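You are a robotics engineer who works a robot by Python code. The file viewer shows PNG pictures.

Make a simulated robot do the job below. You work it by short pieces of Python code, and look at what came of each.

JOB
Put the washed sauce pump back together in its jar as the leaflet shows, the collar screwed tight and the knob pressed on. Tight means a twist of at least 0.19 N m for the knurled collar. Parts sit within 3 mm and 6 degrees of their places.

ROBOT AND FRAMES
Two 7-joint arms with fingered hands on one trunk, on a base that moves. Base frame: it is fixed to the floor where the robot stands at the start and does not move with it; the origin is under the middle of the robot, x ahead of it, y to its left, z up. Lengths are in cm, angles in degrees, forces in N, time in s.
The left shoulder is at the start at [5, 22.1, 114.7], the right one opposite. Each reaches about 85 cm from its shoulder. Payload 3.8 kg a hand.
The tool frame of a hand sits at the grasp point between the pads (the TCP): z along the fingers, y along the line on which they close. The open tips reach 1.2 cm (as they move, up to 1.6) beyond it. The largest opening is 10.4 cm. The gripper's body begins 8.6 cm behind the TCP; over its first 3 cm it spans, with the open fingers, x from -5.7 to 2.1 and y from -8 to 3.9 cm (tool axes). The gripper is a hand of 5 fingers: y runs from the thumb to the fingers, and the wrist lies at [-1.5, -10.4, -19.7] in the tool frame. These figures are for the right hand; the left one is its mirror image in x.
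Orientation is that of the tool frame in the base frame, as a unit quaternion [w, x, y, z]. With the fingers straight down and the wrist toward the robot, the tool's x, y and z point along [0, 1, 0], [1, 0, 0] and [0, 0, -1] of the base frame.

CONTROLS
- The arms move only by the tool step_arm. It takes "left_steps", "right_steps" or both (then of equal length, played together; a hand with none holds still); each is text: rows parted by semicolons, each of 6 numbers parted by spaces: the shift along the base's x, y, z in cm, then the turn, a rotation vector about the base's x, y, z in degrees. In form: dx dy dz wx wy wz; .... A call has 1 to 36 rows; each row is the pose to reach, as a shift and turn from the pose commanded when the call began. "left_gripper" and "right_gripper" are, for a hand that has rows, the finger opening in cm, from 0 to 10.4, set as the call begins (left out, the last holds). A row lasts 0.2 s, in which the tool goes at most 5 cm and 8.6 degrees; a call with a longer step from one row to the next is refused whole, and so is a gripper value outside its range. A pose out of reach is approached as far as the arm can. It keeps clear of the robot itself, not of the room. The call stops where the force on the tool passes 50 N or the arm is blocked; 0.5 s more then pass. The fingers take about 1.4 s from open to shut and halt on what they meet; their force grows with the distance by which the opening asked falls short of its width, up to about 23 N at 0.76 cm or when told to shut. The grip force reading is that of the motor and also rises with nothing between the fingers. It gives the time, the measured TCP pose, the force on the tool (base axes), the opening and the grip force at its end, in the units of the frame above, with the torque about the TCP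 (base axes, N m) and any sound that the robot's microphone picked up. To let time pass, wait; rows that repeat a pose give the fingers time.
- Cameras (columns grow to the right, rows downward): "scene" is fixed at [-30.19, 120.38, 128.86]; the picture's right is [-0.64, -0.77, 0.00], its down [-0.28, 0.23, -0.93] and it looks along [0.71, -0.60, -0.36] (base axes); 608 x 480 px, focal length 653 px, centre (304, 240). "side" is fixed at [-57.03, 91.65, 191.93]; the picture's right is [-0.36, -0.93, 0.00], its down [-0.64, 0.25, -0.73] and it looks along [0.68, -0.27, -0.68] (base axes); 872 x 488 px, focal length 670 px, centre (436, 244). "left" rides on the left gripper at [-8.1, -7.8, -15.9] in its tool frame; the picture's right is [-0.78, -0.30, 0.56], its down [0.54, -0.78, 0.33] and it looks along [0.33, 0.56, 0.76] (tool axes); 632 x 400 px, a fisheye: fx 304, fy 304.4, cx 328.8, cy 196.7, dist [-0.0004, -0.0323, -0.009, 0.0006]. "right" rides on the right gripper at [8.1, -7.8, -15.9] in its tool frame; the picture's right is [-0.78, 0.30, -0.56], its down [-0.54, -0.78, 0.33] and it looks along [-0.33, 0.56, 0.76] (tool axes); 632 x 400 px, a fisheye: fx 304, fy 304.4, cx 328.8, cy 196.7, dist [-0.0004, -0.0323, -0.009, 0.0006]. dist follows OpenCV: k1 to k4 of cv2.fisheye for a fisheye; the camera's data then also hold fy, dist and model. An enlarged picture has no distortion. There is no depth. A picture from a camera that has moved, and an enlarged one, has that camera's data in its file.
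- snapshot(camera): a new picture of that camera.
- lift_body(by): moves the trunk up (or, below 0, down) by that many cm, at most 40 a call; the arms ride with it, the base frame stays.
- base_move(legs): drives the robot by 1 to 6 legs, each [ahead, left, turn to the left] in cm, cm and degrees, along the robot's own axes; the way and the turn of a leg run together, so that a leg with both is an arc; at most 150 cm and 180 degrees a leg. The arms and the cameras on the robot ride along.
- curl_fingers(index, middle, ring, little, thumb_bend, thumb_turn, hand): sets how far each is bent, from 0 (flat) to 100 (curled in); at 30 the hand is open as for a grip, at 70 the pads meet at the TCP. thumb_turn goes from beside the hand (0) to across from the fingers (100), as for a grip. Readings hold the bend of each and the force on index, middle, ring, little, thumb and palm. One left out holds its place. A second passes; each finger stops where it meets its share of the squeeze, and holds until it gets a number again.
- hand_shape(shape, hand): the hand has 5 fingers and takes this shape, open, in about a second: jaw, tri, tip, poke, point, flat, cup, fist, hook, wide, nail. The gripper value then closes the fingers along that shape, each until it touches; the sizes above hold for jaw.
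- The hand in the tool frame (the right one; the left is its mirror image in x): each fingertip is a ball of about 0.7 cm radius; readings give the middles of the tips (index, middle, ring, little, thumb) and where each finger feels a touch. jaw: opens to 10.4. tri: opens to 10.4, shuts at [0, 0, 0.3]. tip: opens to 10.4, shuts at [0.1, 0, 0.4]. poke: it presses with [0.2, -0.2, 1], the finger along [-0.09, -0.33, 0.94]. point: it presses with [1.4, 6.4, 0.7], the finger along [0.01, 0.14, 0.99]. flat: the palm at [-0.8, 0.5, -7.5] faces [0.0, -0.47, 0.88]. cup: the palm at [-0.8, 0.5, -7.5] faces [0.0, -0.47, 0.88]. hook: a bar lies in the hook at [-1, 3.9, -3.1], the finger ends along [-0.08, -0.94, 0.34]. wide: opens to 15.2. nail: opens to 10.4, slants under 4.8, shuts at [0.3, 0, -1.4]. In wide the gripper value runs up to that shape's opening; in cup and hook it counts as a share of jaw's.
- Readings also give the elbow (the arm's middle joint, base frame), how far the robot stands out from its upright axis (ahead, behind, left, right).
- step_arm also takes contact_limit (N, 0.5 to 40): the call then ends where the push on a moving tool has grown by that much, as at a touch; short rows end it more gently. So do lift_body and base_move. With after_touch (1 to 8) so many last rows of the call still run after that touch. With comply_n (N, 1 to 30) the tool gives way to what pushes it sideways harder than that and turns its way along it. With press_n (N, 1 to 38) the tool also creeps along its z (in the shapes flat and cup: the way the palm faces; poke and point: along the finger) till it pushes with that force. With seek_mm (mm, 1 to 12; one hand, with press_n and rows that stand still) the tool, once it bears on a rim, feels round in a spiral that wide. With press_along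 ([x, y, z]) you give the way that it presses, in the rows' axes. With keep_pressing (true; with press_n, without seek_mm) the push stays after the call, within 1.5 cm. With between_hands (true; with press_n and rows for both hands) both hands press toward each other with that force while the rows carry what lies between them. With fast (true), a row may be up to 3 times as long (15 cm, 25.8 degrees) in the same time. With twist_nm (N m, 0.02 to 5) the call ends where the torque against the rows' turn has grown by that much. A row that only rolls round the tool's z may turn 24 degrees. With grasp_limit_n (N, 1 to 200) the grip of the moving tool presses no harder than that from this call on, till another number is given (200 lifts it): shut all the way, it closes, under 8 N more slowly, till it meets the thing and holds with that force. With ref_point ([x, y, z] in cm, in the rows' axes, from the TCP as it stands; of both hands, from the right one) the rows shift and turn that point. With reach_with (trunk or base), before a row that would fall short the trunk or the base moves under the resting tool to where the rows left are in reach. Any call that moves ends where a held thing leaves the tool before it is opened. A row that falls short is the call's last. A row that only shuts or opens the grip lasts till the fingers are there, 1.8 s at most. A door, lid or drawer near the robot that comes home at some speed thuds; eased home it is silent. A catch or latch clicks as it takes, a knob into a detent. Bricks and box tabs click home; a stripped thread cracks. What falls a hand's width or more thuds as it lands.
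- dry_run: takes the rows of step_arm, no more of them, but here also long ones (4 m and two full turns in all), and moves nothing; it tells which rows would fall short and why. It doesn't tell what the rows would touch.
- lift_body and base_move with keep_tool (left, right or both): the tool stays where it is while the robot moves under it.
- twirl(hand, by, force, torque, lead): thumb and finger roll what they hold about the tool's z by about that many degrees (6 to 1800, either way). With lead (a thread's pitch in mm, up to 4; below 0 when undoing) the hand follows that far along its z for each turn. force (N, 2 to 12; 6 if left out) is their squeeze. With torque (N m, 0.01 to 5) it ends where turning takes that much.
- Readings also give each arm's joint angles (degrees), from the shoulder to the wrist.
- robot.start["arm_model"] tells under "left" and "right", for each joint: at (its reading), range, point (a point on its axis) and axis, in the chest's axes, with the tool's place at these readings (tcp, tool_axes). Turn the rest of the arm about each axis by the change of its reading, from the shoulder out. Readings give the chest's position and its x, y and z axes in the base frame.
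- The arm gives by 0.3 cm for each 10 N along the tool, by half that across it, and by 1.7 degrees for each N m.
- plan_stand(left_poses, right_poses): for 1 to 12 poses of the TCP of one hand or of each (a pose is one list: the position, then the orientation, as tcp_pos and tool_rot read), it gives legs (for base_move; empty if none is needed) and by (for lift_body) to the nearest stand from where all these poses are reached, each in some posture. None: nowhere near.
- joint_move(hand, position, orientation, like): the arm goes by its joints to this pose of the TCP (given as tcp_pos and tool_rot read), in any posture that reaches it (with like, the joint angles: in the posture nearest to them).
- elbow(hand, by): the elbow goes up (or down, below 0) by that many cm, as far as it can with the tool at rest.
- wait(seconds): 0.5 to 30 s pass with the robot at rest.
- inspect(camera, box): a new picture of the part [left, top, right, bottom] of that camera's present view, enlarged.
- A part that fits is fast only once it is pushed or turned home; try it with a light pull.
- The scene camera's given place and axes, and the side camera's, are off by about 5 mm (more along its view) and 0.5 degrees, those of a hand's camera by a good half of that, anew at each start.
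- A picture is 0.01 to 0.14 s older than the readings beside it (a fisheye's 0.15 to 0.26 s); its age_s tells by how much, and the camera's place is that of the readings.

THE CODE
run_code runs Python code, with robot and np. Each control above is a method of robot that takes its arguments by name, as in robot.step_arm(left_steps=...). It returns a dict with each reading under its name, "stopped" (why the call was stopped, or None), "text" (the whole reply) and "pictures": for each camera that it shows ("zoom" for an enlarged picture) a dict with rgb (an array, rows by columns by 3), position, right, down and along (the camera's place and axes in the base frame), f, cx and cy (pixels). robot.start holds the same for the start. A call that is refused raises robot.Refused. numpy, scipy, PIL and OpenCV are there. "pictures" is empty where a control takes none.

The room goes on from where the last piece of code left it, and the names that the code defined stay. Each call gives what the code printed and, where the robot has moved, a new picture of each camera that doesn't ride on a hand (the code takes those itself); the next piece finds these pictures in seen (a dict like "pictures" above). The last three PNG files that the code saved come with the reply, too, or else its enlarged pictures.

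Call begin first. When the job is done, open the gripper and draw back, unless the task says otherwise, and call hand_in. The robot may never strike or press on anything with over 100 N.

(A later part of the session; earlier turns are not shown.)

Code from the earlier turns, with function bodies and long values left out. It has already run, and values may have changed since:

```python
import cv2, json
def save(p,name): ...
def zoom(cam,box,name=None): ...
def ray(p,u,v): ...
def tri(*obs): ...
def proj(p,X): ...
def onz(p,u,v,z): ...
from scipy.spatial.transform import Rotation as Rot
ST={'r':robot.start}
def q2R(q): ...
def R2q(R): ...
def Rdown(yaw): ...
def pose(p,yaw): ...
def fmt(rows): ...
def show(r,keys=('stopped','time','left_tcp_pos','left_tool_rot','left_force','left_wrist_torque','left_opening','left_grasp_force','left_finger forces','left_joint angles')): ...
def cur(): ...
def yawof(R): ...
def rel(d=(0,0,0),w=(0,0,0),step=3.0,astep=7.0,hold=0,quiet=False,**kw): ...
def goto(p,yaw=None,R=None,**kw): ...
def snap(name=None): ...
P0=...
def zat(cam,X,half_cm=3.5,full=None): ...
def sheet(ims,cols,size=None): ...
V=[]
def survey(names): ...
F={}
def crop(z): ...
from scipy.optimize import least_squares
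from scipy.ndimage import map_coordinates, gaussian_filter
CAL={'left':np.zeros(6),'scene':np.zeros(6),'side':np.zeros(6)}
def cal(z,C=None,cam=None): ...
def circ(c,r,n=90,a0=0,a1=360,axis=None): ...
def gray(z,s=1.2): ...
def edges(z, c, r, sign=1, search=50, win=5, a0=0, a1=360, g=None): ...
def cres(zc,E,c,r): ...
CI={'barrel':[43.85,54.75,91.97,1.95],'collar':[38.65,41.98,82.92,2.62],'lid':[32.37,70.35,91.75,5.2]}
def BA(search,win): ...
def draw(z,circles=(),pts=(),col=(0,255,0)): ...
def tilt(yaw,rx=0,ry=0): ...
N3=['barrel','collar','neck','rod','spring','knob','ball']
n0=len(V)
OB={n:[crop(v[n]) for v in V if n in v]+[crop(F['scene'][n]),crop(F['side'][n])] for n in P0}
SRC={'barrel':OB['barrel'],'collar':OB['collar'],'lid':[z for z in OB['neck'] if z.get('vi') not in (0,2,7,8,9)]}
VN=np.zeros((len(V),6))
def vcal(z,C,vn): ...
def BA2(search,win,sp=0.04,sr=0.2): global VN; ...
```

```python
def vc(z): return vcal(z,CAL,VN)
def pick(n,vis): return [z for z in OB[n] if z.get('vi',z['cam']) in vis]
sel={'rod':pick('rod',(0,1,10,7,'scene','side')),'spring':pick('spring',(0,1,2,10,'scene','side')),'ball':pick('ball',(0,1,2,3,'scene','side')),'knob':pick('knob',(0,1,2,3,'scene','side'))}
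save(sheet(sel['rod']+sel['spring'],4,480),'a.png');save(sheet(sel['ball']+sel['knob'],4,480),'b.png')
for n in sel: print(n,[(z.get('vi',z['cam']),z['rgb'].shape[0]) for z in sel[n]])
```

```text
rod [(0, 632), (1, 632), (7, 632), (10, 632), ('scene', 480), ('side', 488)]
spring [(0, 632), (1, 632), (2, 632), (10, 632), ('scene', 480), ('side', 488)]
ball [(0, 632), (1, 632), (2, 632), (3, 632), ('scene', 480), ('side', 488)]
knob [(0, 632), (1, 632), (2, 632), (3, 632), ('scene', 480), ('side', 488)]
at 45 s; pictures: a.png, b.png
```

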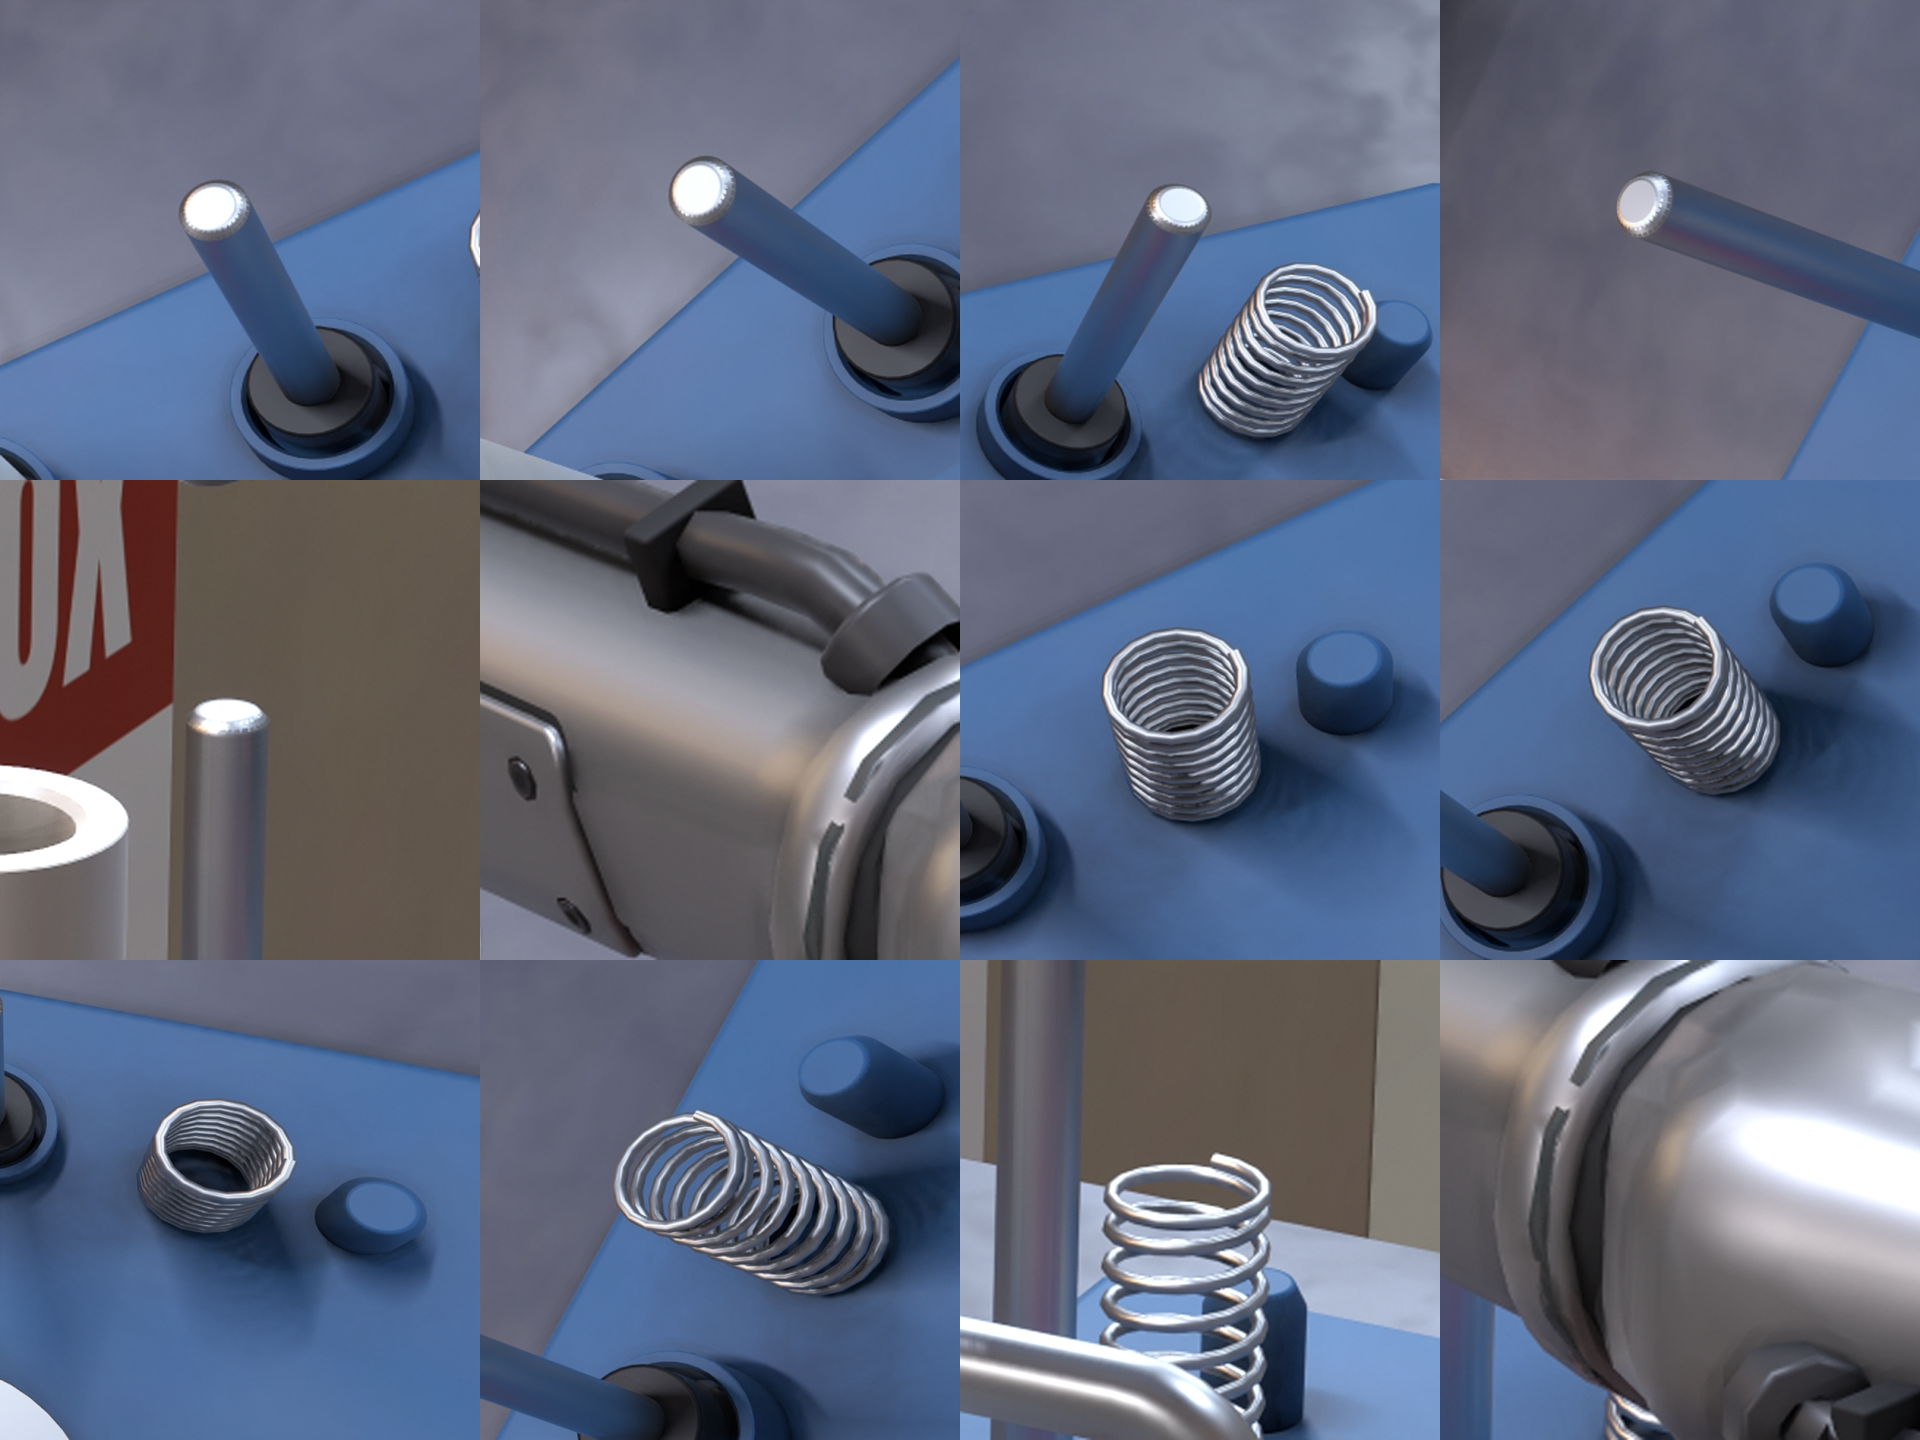

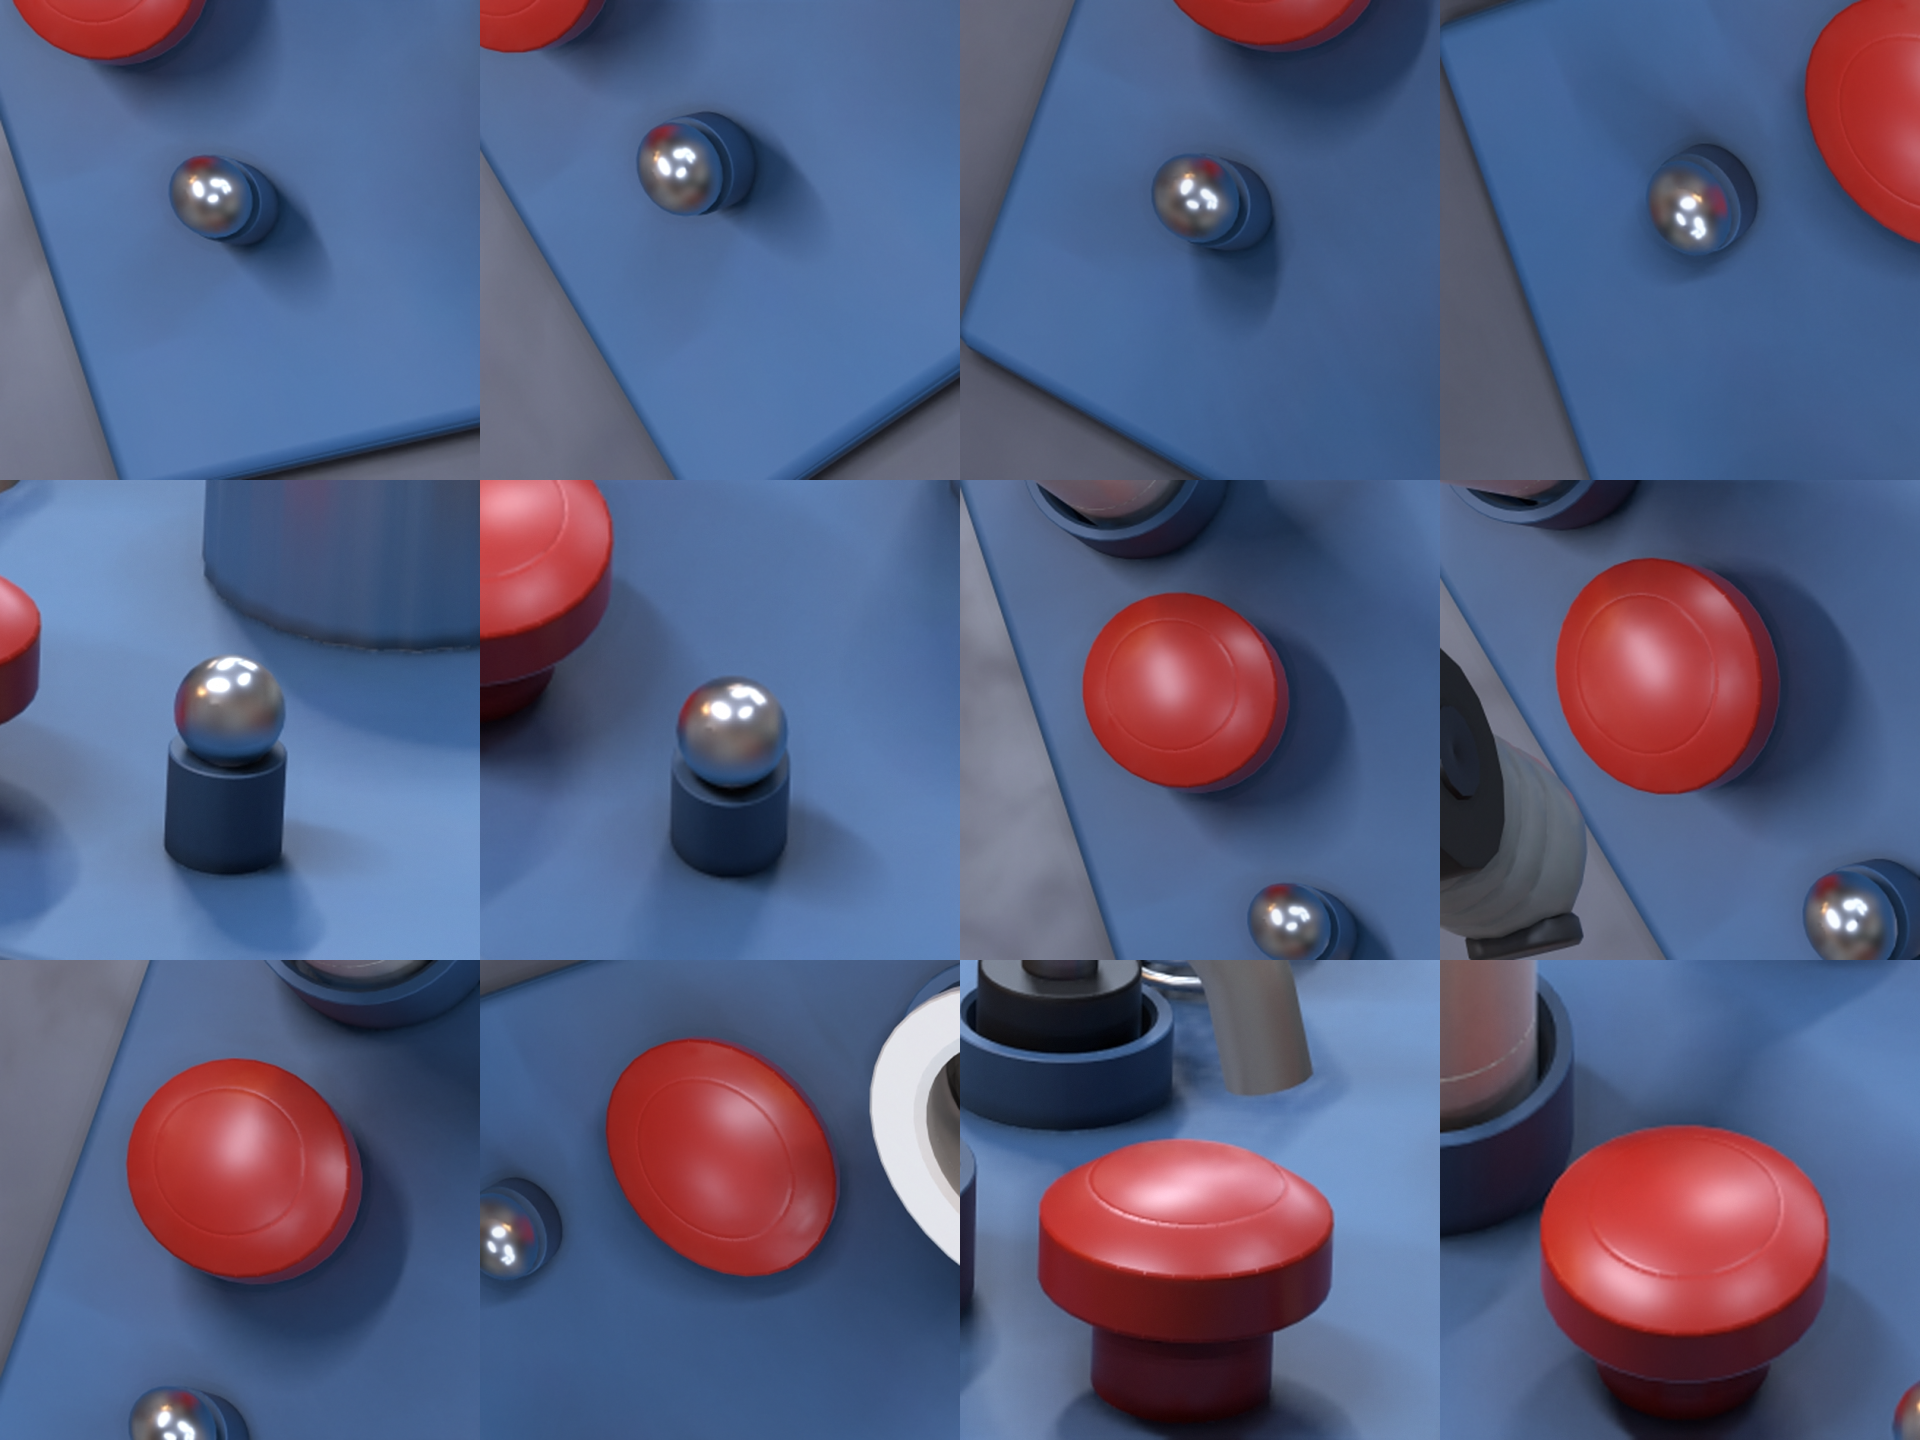

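```python
def T(zs,pts,size=480):
    return tri(*[(vc(z),(p[0]%size+.5)*z['rgb'].shape[0]/size-.5,(p[1]%size+.5)*z['rgb'].shape[0]/size-.5) for z,p in zip(zs,pts) if p])
print('rod',T(sel['rod'],[(213,207),(699,189),(1180,206),(1639,204),(227,710),None]))
print('spring',T(sel['spring'],[(1176,686),(1657,668),(224,1150),(680,1173),(1187,1190),None]))
print('ball',T(sel['ball'],[(211,197),(680,169),(1195,197),(1689,206),(230,710),(732,731)]))
print('knob ring',T(sel['knob'],[(1172,684),(1647,673),(229,1162),(716,1158),(1187,1183),(1686,1203)]))
# measure radii and heights on an axis from the scene camera
def axm(z,c,u,v,size=480):
    s=z['rgb'].shape[0]/size;o,d=ray(vc(z),u%size*s,v%size*s)
    t=((np.array(c[:2])-o[:2])@d[:2])/(d[:2]@d[:2]);P=o+t*d
    return round(float(np.linalg.norm(P[:2]-c[:2])),3),round(float(P[2]),2)
def front(z,c,r,u,v,size=480):
    s=z['rgb'].shape[0]/size;o,d=ray(vc(z),u%size*s,v%size*s)
    t=((np.array(c[:2])-o[:2])@d[:2])/(d[:2]@d[:2])-r/np.linalg.norm(d[:2]);return round(float((o+t*d)[2]),2)
z=OB['barrel'][-2];c=CI['barrel']
print('barrel body',axm(z,c,558,860,450),axm(z,c,767,860,450),'bore',axm(z,c,578,680,450),axm(z,c,752,680,450),'chamfer',axm(z,c,569,672,450),axm(z,c,761,672,450),'flange bottom',front(z,c,2.05,664,838,450))
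z=OB['neck'][-2];c=CI['lid']
print('neck out',axm(z,c,586,700,450),axm(z,c,752,700,450),'bore',axm(z,c,604,677,450),axm(z,c,735,677,450),'top',axm(z,c,669,673,450))
z=OB['collar'][-2];c=CI['collar']
print('collar hole',axm(z,c,617,668,450),axm(z,c,711,668,450),'knurl',axm(z,c,472,800,450),axm(z,c,843,800,450))
```

```text
rod (array([47.63, 47.43, 90.54]), [0.02, 0.01, 0.01, 0.03, 0.01])
spring (array([49.35, 42.78, 83.82]), [0.03, 0.01, 0.03, 0.05, 0.04])
ball (array([34.42, 50.66, 81.27]), [0.02, 0.01, 0.02, 0.02, 0.0, 0.01])
knob ring (array([39.01, 52.88, 82.23]), [0.01, 0.01, 0.02, 0.01, 0.02, 0.03])
barrel body (1.628, 88.39) (1.639, 88.43) bore (1.332, 91.4) (1.36, 91.43) chamfer (1.472, 91.53) (1.497, 91.56) flange bottom 89.6
neck out (2.218, 92.09) (2.241, 92.04) bore (1.726, 92.75) (1.784, 92.71) top (0.016, 92.83)
collar hole (0.694, 82.58) (0.733, 82.68) knurl (2.808, 80.22) (2.861, 80.64)
at 45 s; pictures: none, as the robot has not moved
```

```python
PT=dict(barrel=np.array([44.61,54.84,91.56]),rod=np.array([47.63,47.43,90.54]),spring=np.array([49.35,42.78,83.85]),ball=np.array([34.42,50.66,81.27]),knob=np.array([39.01,52.88,82.23]),collar=np.array([39.28,42.11,82.62]),neck=np.array([32.77,70.53,92.85]))
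def look(X,half=4.5,circles=(),pts=(),name='a.png',cams=('left','scene','side'),size=600):
    zs=[crop(zat(c,X,half)) for c in cams]
    save(sheet([cv2.resize(draw(z,circles,pts),(size,size),interpolation=cv2.INTER_CUBIC) for z in zs],3),name);return zs
def tips():
    p,R_=cur();return (p+R_.apply(np.array(ST['r']['left_fingertips']))).round(2)
goto([44.6,54.8,101],45,left_gripper=6.5)
goto([44.58,54.8,95],45)
goto([44.58,54.8,90.95],45,step=1.0,contact_limit=5)
print(tips())
zs=look([44.6,54.8,90.5],5,[CI['barrel']],tips()[[0,1,4]])
```

```text
stopped=None | time=46.9 | tcp_pos=[44.59, 54.73, 100.9] | tool_rot=[0.0, 0.383, 0.924, 0.0] | force=[0.3, 0.2, 0.4] | wrist_torque=[0.01, 0.0, -0.03] | opening=6.54 | grasp_force=0.0 | finger forces=[0.0, 0.0, 0.0, 0.1, 0.1, 0.0] | joint angles=[30.4, 87.2, -34.7, 116.3, 48.1, -75.8, 79.4]
stopped=None | time=47.9 | tcp_pos=[44.62, 54.91, 94.97] | tool_rot=[0.0, 0.382, 0.924, 0.003] | force=[-0.2, 0.8, 0.5] | wrist_torque=[0.02, -0.01, -0.01] | opening=6.57 | grasp_force=0.2 | finger forces=[0.0, 0.0, 0.0, 0.1, 0.0, 0.0] | joint angles=[25.9, 83.7, -38.5, 113.4, 40.8, -70.6, 83.2]
stopped=None | time=50.1 | tcp_pos=[44.65, 54.96, 90.97] | tool_rot=[-0.002, 0.382, 0.924, -0.002] | force=[0.8, 0.1, -0.1] | wrist_torque=[0.0, 0.0, -0.03] | opening=6.57 | grasp_force=0.1 | finger forces=[0.0, 0.0, 0.0, 0.0, 0.0, 0.1] | joint angles=[23.6, 80.0, -40.5, 110.1, 36.3, -68.1, 84.6]
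[[48.12 57.14 90.5 ]
 [46.84 58.46 90.57]
 [42.46 56.21 96.58]
 [41.48 56.98 97.23]
 [41.84 52.11 90.67]]
at 50 s; pictures: scene, side, a.png
```

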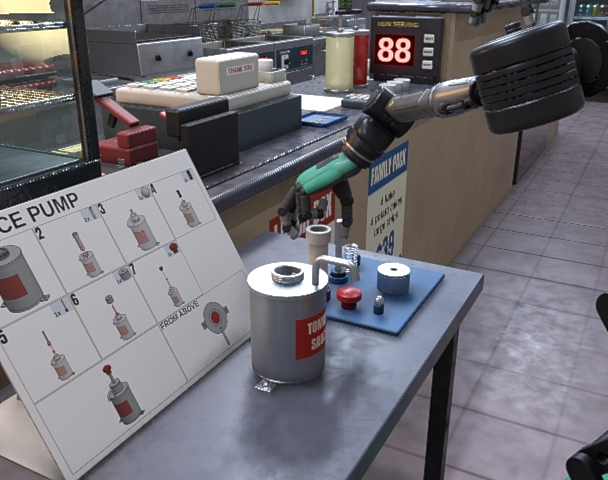

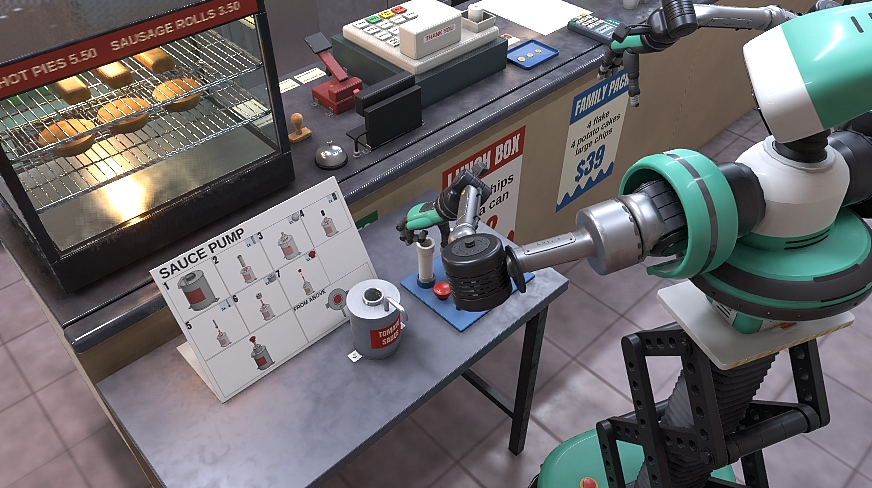

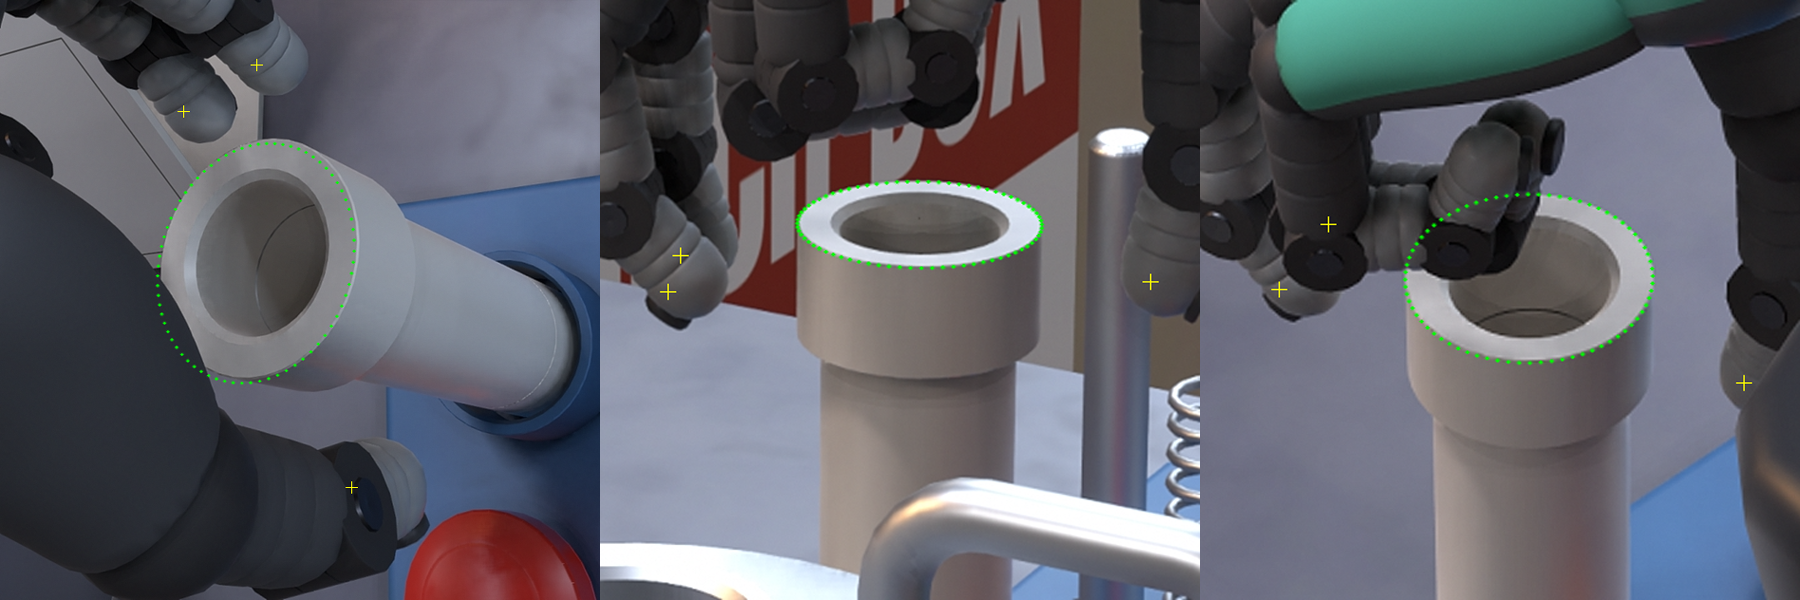

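```python
rel([-0.04,-0.1,0])
r=rel(left_gripper=0,grasp_limit_n=15,hold=3);print(r['text'][:900]);print(tips())
zs=look([44.6,54.8,90.5],5,[CI['barrel']],tips()[[0,1,4]])
```

```text
stopped=None | time=50.6 | tcp_pos=[44.63, 54.65, 91.05] | tool_rot=[-0.001, 0.382, 0.924, -0.002] | force=[0.3, 0.6, -0.3] | wrist_torque=[-0.02, -0.02, 0.01] | opening=6.57 | grasp_force=0.0 | finger forces=[0.0, 0.1, 0.0, 0.0, 0.0, 0.1] | joint angles=[23.6, 80.1, -40.5, 110.4, 36.2, -68.2, 84.8]
stopped=None | time=53.0 | tcp_pos=[44.53, 54.54, 90.98] | tool_rot=[-0.002, 0.382, 0.924, -0.002] | force=[0.1, -0.6, 0.4] | wrist_torque=[-0.01, 0.01, 0.01] | opening=3.16 | grasp_force=10.4 | finger forces=[4.4, 5.7, 0.1, 0.0, 10.0, 0.1] | joint angles=[23.6, 80.0, -40.5, 110.3, 36.2, -68.2, 84.8]
time: 53.0
left_tcp_pos: [44.53, 54.54, 90.98]
left_tool_rot: [-0.002, 0.382, 0.924, -0.002]
left_force: [0.1, -0.6, 0.4]
left_mean force: [-0.07, 0.02, 0.18]
left_wrist_torque: [-0.01, 0.01, 0.01]
left_opening: 3.16
left_grasp_force: 10.4
left_shape: tri
left_bend: [60.0, 58.0, 100.0, 100.0, 56.0, 100.0]
left_finger forces: [4.4, 5.7, 0.1, 0.0, 10.0, 0.1]
left_fingertips: [[-0.89, 1.97, 0.46], [0.89, 2.37, 0.42], [2.36, -0.69, -6.35], [3.64, -0.75, -6.83], [-0.02, -2.7, 0.3]]
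left_touch: [[-0.61, 1.57, 0.35], [0.79, 1.72, 0.4], -, -, [0.06, -2.21, 0.26]]
left_joint angles: [23.6, 80.0, -40.5, 110.3, 36.2, -68.2, 84.8]
left_elbow: [6.79, 60.5, 119.69]
right_tcp_pos: [42.93, 13.53, 122.11]
right_tool_rot: [0.0, 0.707, 0.708, -0.002]
right_force: [-0.1, -0.5, -0.2]
right_mean force: [0.07, 0.13, 0.05]
right_wrist_torque: [0.0, 0.04, 0.0]
right_opening: 10.37
right_grasp_force: 0.1
right_sh
[[46.55 55.31 90.51]
 [45.57 56.85 90.55]
 [42.4  55.73 97.34]
 [41.46 56.59 97.82]
 [42.64 52.61 90.69]]
at 53 s; pictures: scene, side, a.png
```

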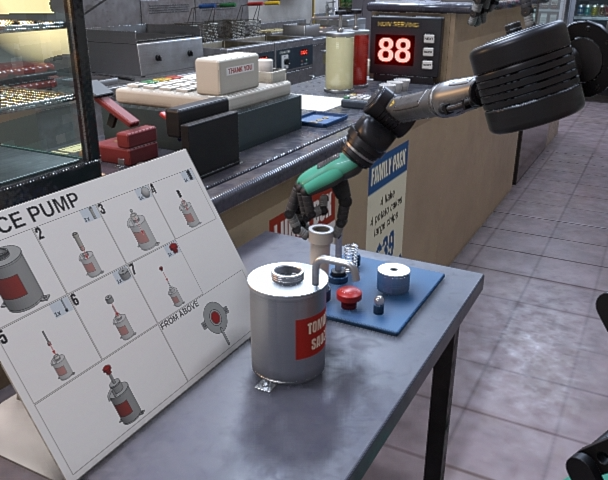

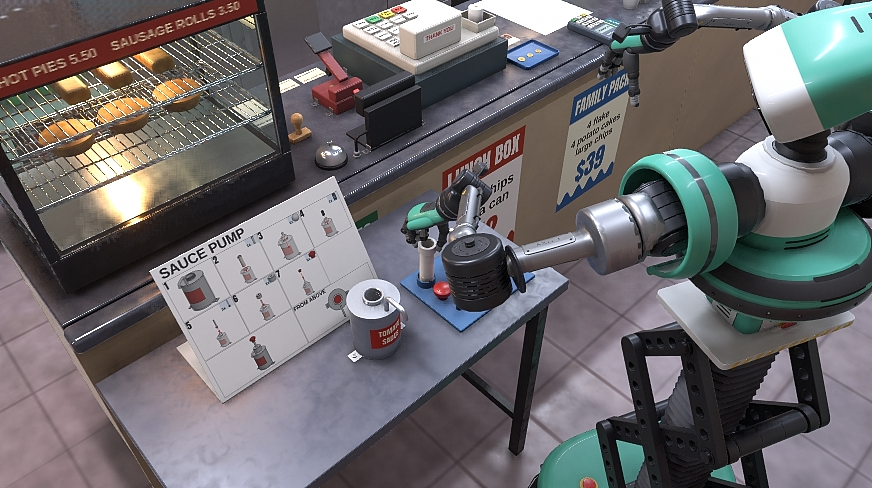

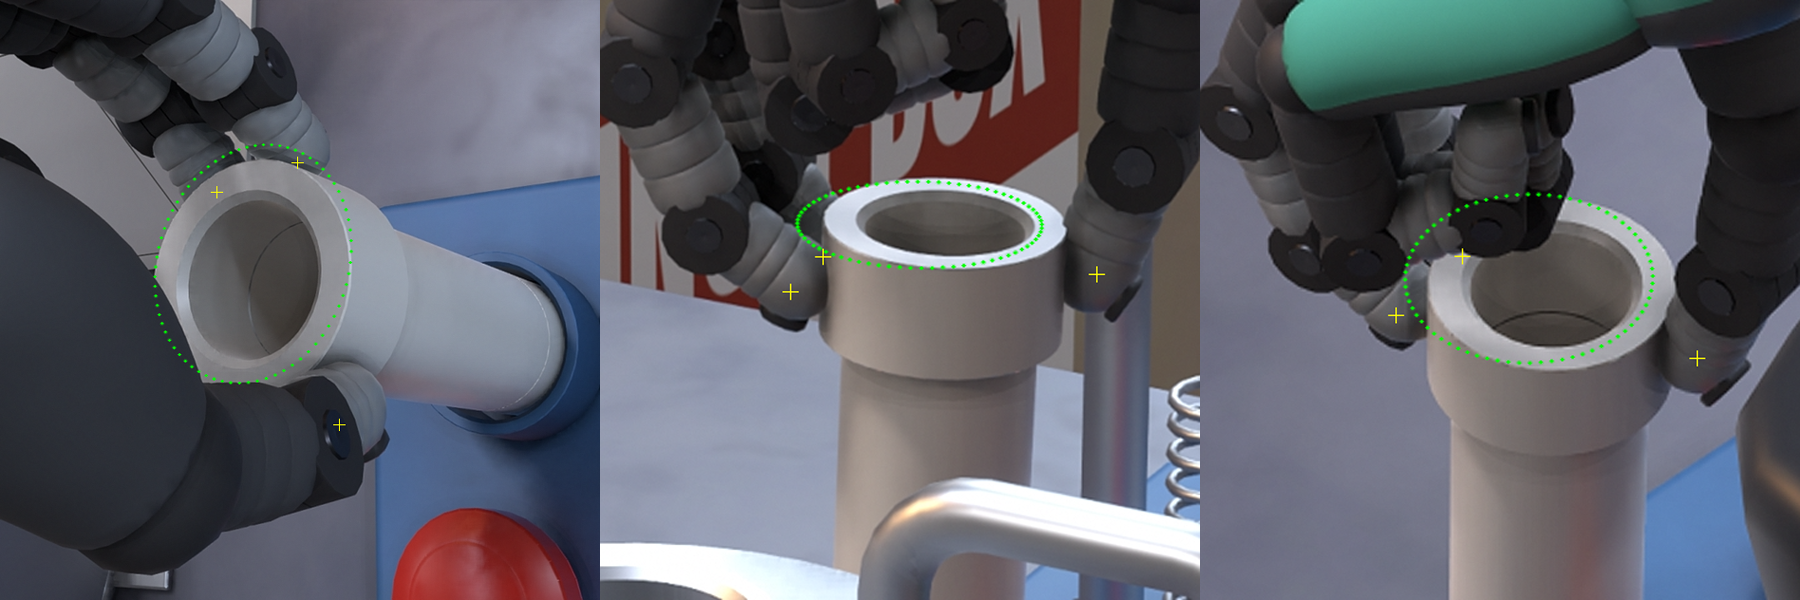

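```python
rel([0,0,3],step=0.8,contact_limit=8)
rel([0,0,15],step=2.5)
goto([32.77,70.53,108.5],75,step=2.0,astep=5,hold=2)
print(ST['r']['left_fingertips'])
zs=look([32.77,70.53,100.5],10,[[32.77,70.53,92.85,1.75]],size=640)
```

```text
stopped=None | time=54.6 | tcp_pos=[44.52, 54.56, 94.07] | tool_rot=[-0.001, 0.382, 0.924, -0.002] | force=[-0.2, 0.1, -0.1] | wrist_torque=[0.01, 0.02, 0.01] | opening=3.16 | grasp_force=10.6 | finger forces=[4.4, 5.8, 0.0, 0.0, 9.9, 0.0] | joint angles=[25.0, 82.6, -38.5, 112.8, 39.9, -70.4, 83.5]
stopped=None | time=56.2 | tcp_pos=[44.52, 54.54, 109.01] | tool_rot=[-0.002, 0.383, 0.924, -0.002] | force=[-0.3, 0.6, 0.0] | wrist_torque=[0.02, 0.01, 0.0] | opening=3.18 | grasp_force=11.2 | finger forces=[4.7, 5.8, 0.0, 0.0, 10.7, 0.1] | joint angles=[36.4, 87.2, -26.8, 116.8, 56.0, -86.1, 72.2]
stopped=stopped in row 6 (left hand): the held thing left the tool; the commanded pose is now the measured one | time=57.9 | tcp_pos=[39.6, 61.83, 108.78] | tool_rot=[0.002, 0.273, 0.962, -0.003] | force=[0.5, -0.2, 0.2] | wrist_torque=[0.01, 0.06, 0.0] | opening=1.29 | grasp_force=0.0 | finger forces=[0.1, 0.1, 0.1, 0.1, 0.0, 0.1] | joint angles=[35.5, 107.0, -35.7, 117.4, 65.2, -74.6, 83.1]
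[[-0.84, 1.22, 0.33], [0.78, 1.32, 0.42], [2.5, -0.7, -5.61], [3.62, -0.86, -6.19], [0.01, -1.61, 0.27]]
at 58 s; pictures: scene, side, a.png
```

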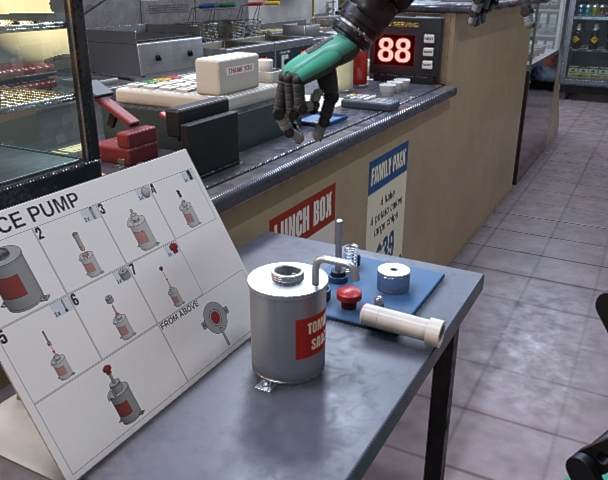

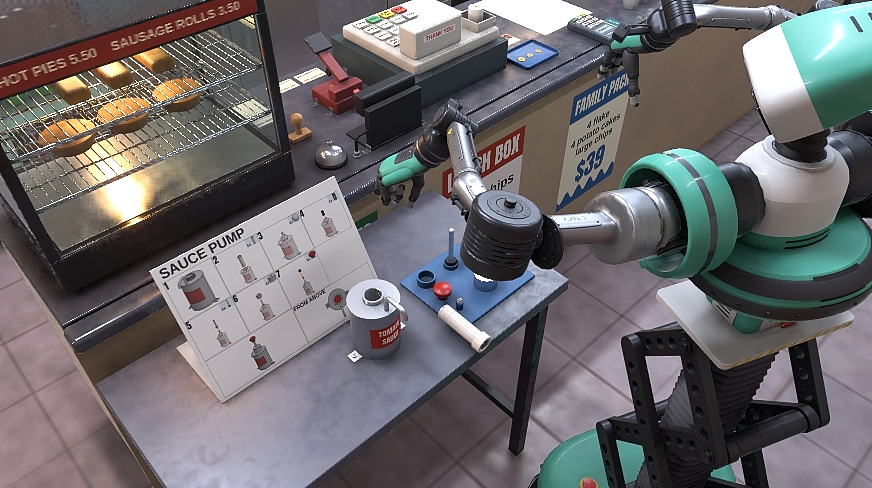

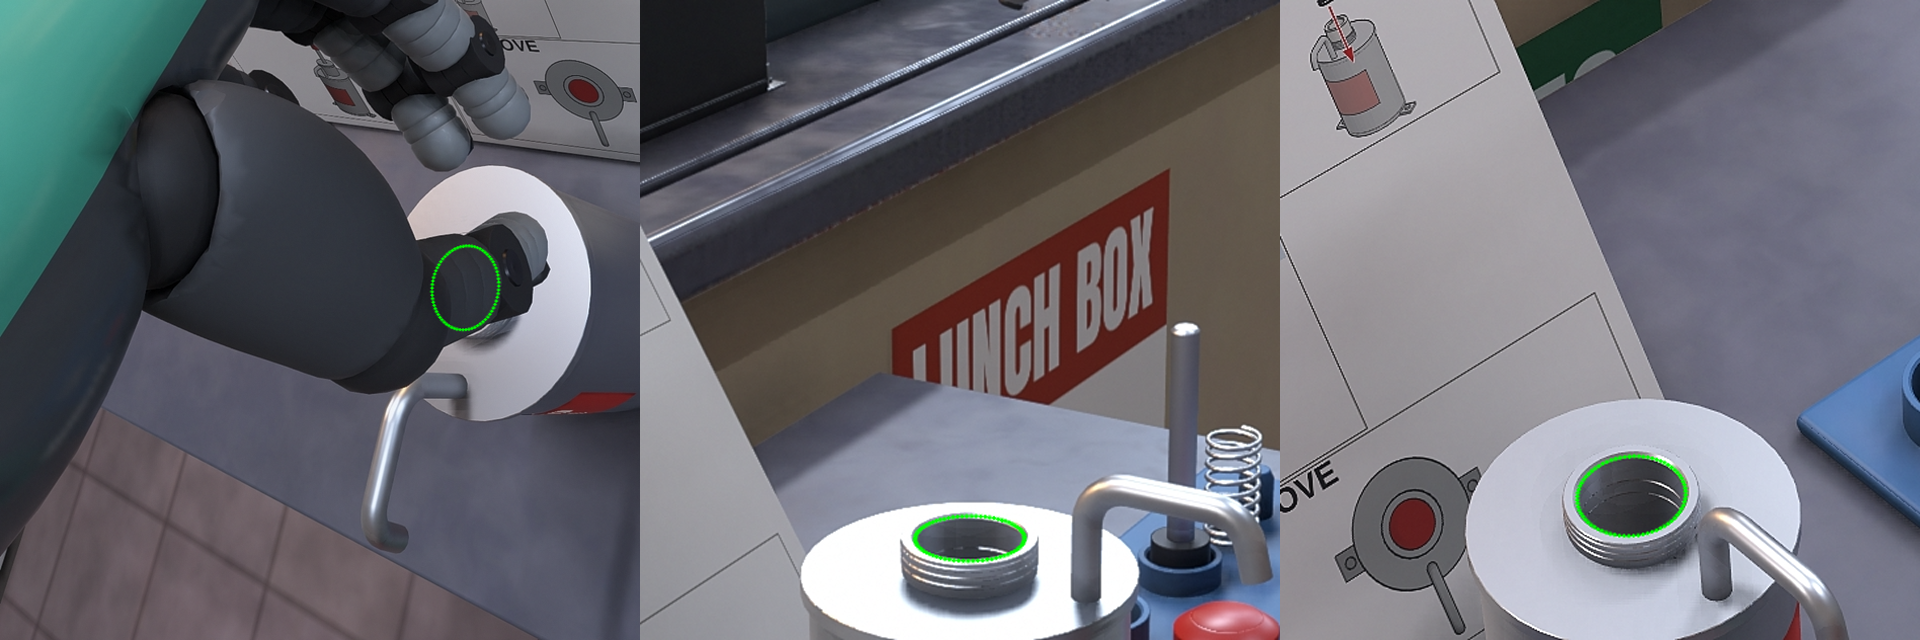

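```python
print(ST['r']['text'][:400]); print([l for l in ST['r']['text'].split('\n') if 'sound' in l.lower() or 'heard' in l.lower()])
zs=look([28,51,80],10,size=640)
f=snap('b.png')
```

```text
time: 57.9
left_tcp_pos: [39.6, 61.83, 108.78]
left_tool_rot: [0.002, 0.273, 0.962, -0.003]
left_force: [0.5, -0.2, 0.2]
left_wrist_torque: [0.01, 0.06, 0.0]
left_opening: 1.29
left_grasp_force: 0.0
left_shape: tri
left_bend: [66.0, 65.0, 95.0, 96.0, 64.0, 100.0]
left_finger forces: [0.1, 0.1, 0.1, 0.1, 0.0, 0.1]
left_fingertips: [[-0.84, 1.22, 0.33], [0.78, 1.32, 0.42], [2.5, -0.7, -5.61], [3.62,
[]
at 59 s; pictures: a.png, b.png
```

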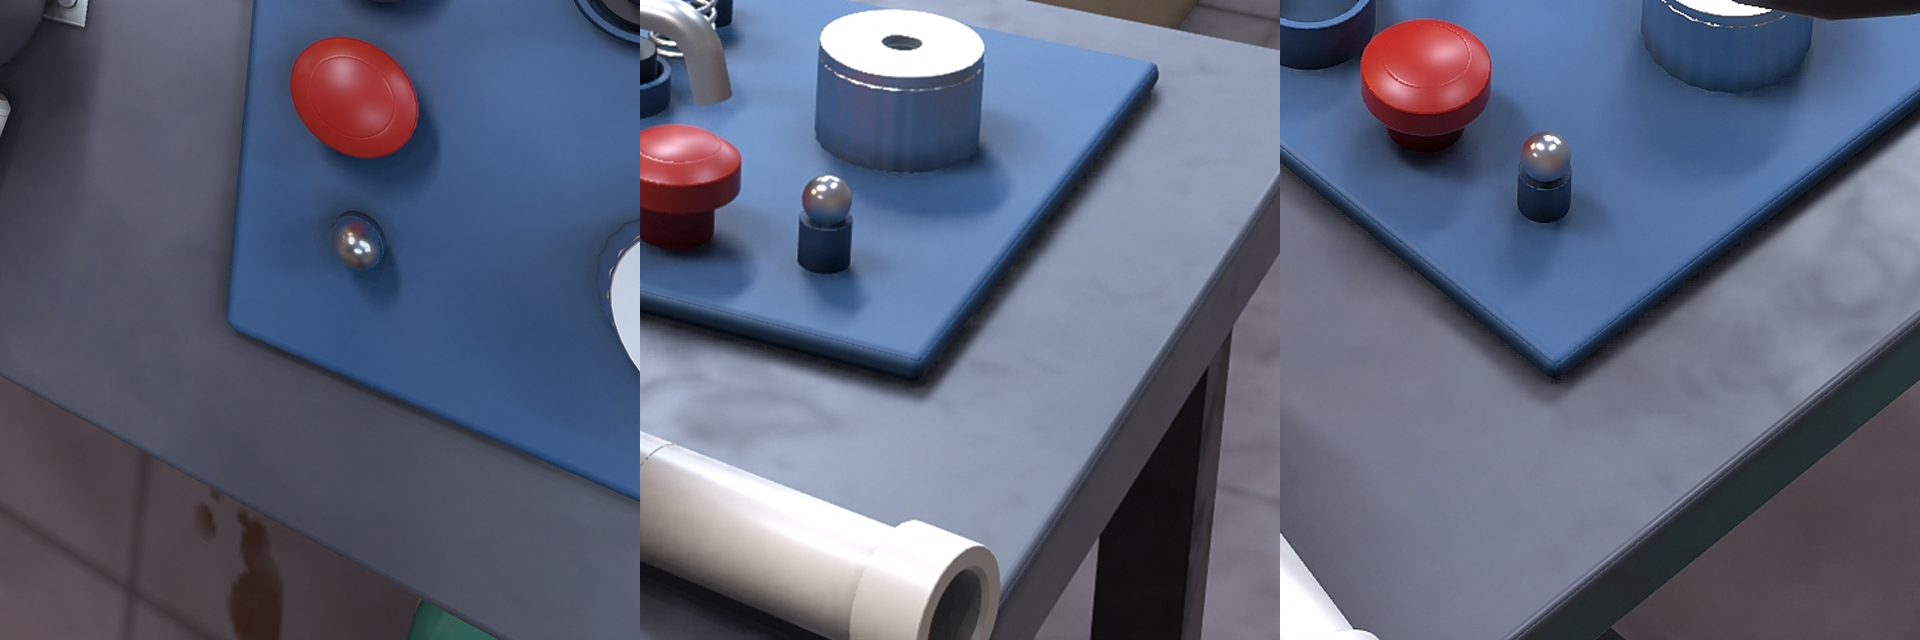

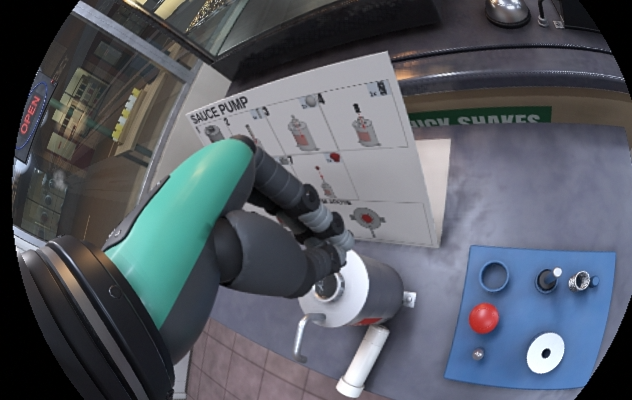

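```python
r=robot.snapshot(camera='side');a=r['pictures']['side'];print(r.get('time'))
r=robot.snapshot(camera='scene');b=r['pictures']['scene'];print(r.get('time'))
f=robot.snapshot(camera='left')['pictures']['left']
save(sheet([a,b,f],3),'a.png')
```

```text
None
None
at 59 s; pictures: none, as the robot has not moved
```

View /workdir/runs/start0/a.png

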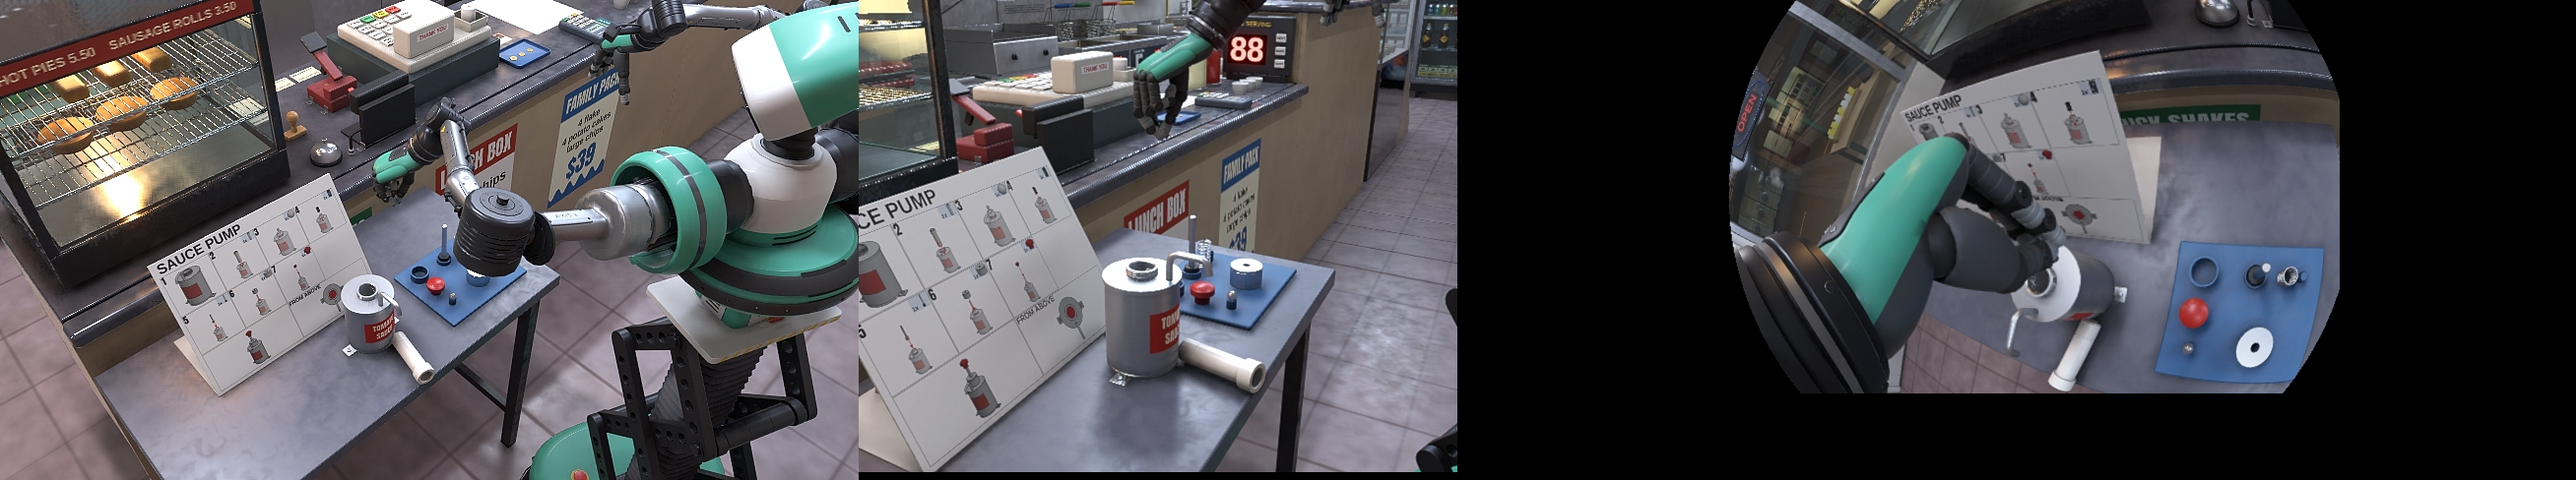

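```python
zs=look([24,63,80],9,size=640)
```

```text
at 59 s; pictures: a.png
```

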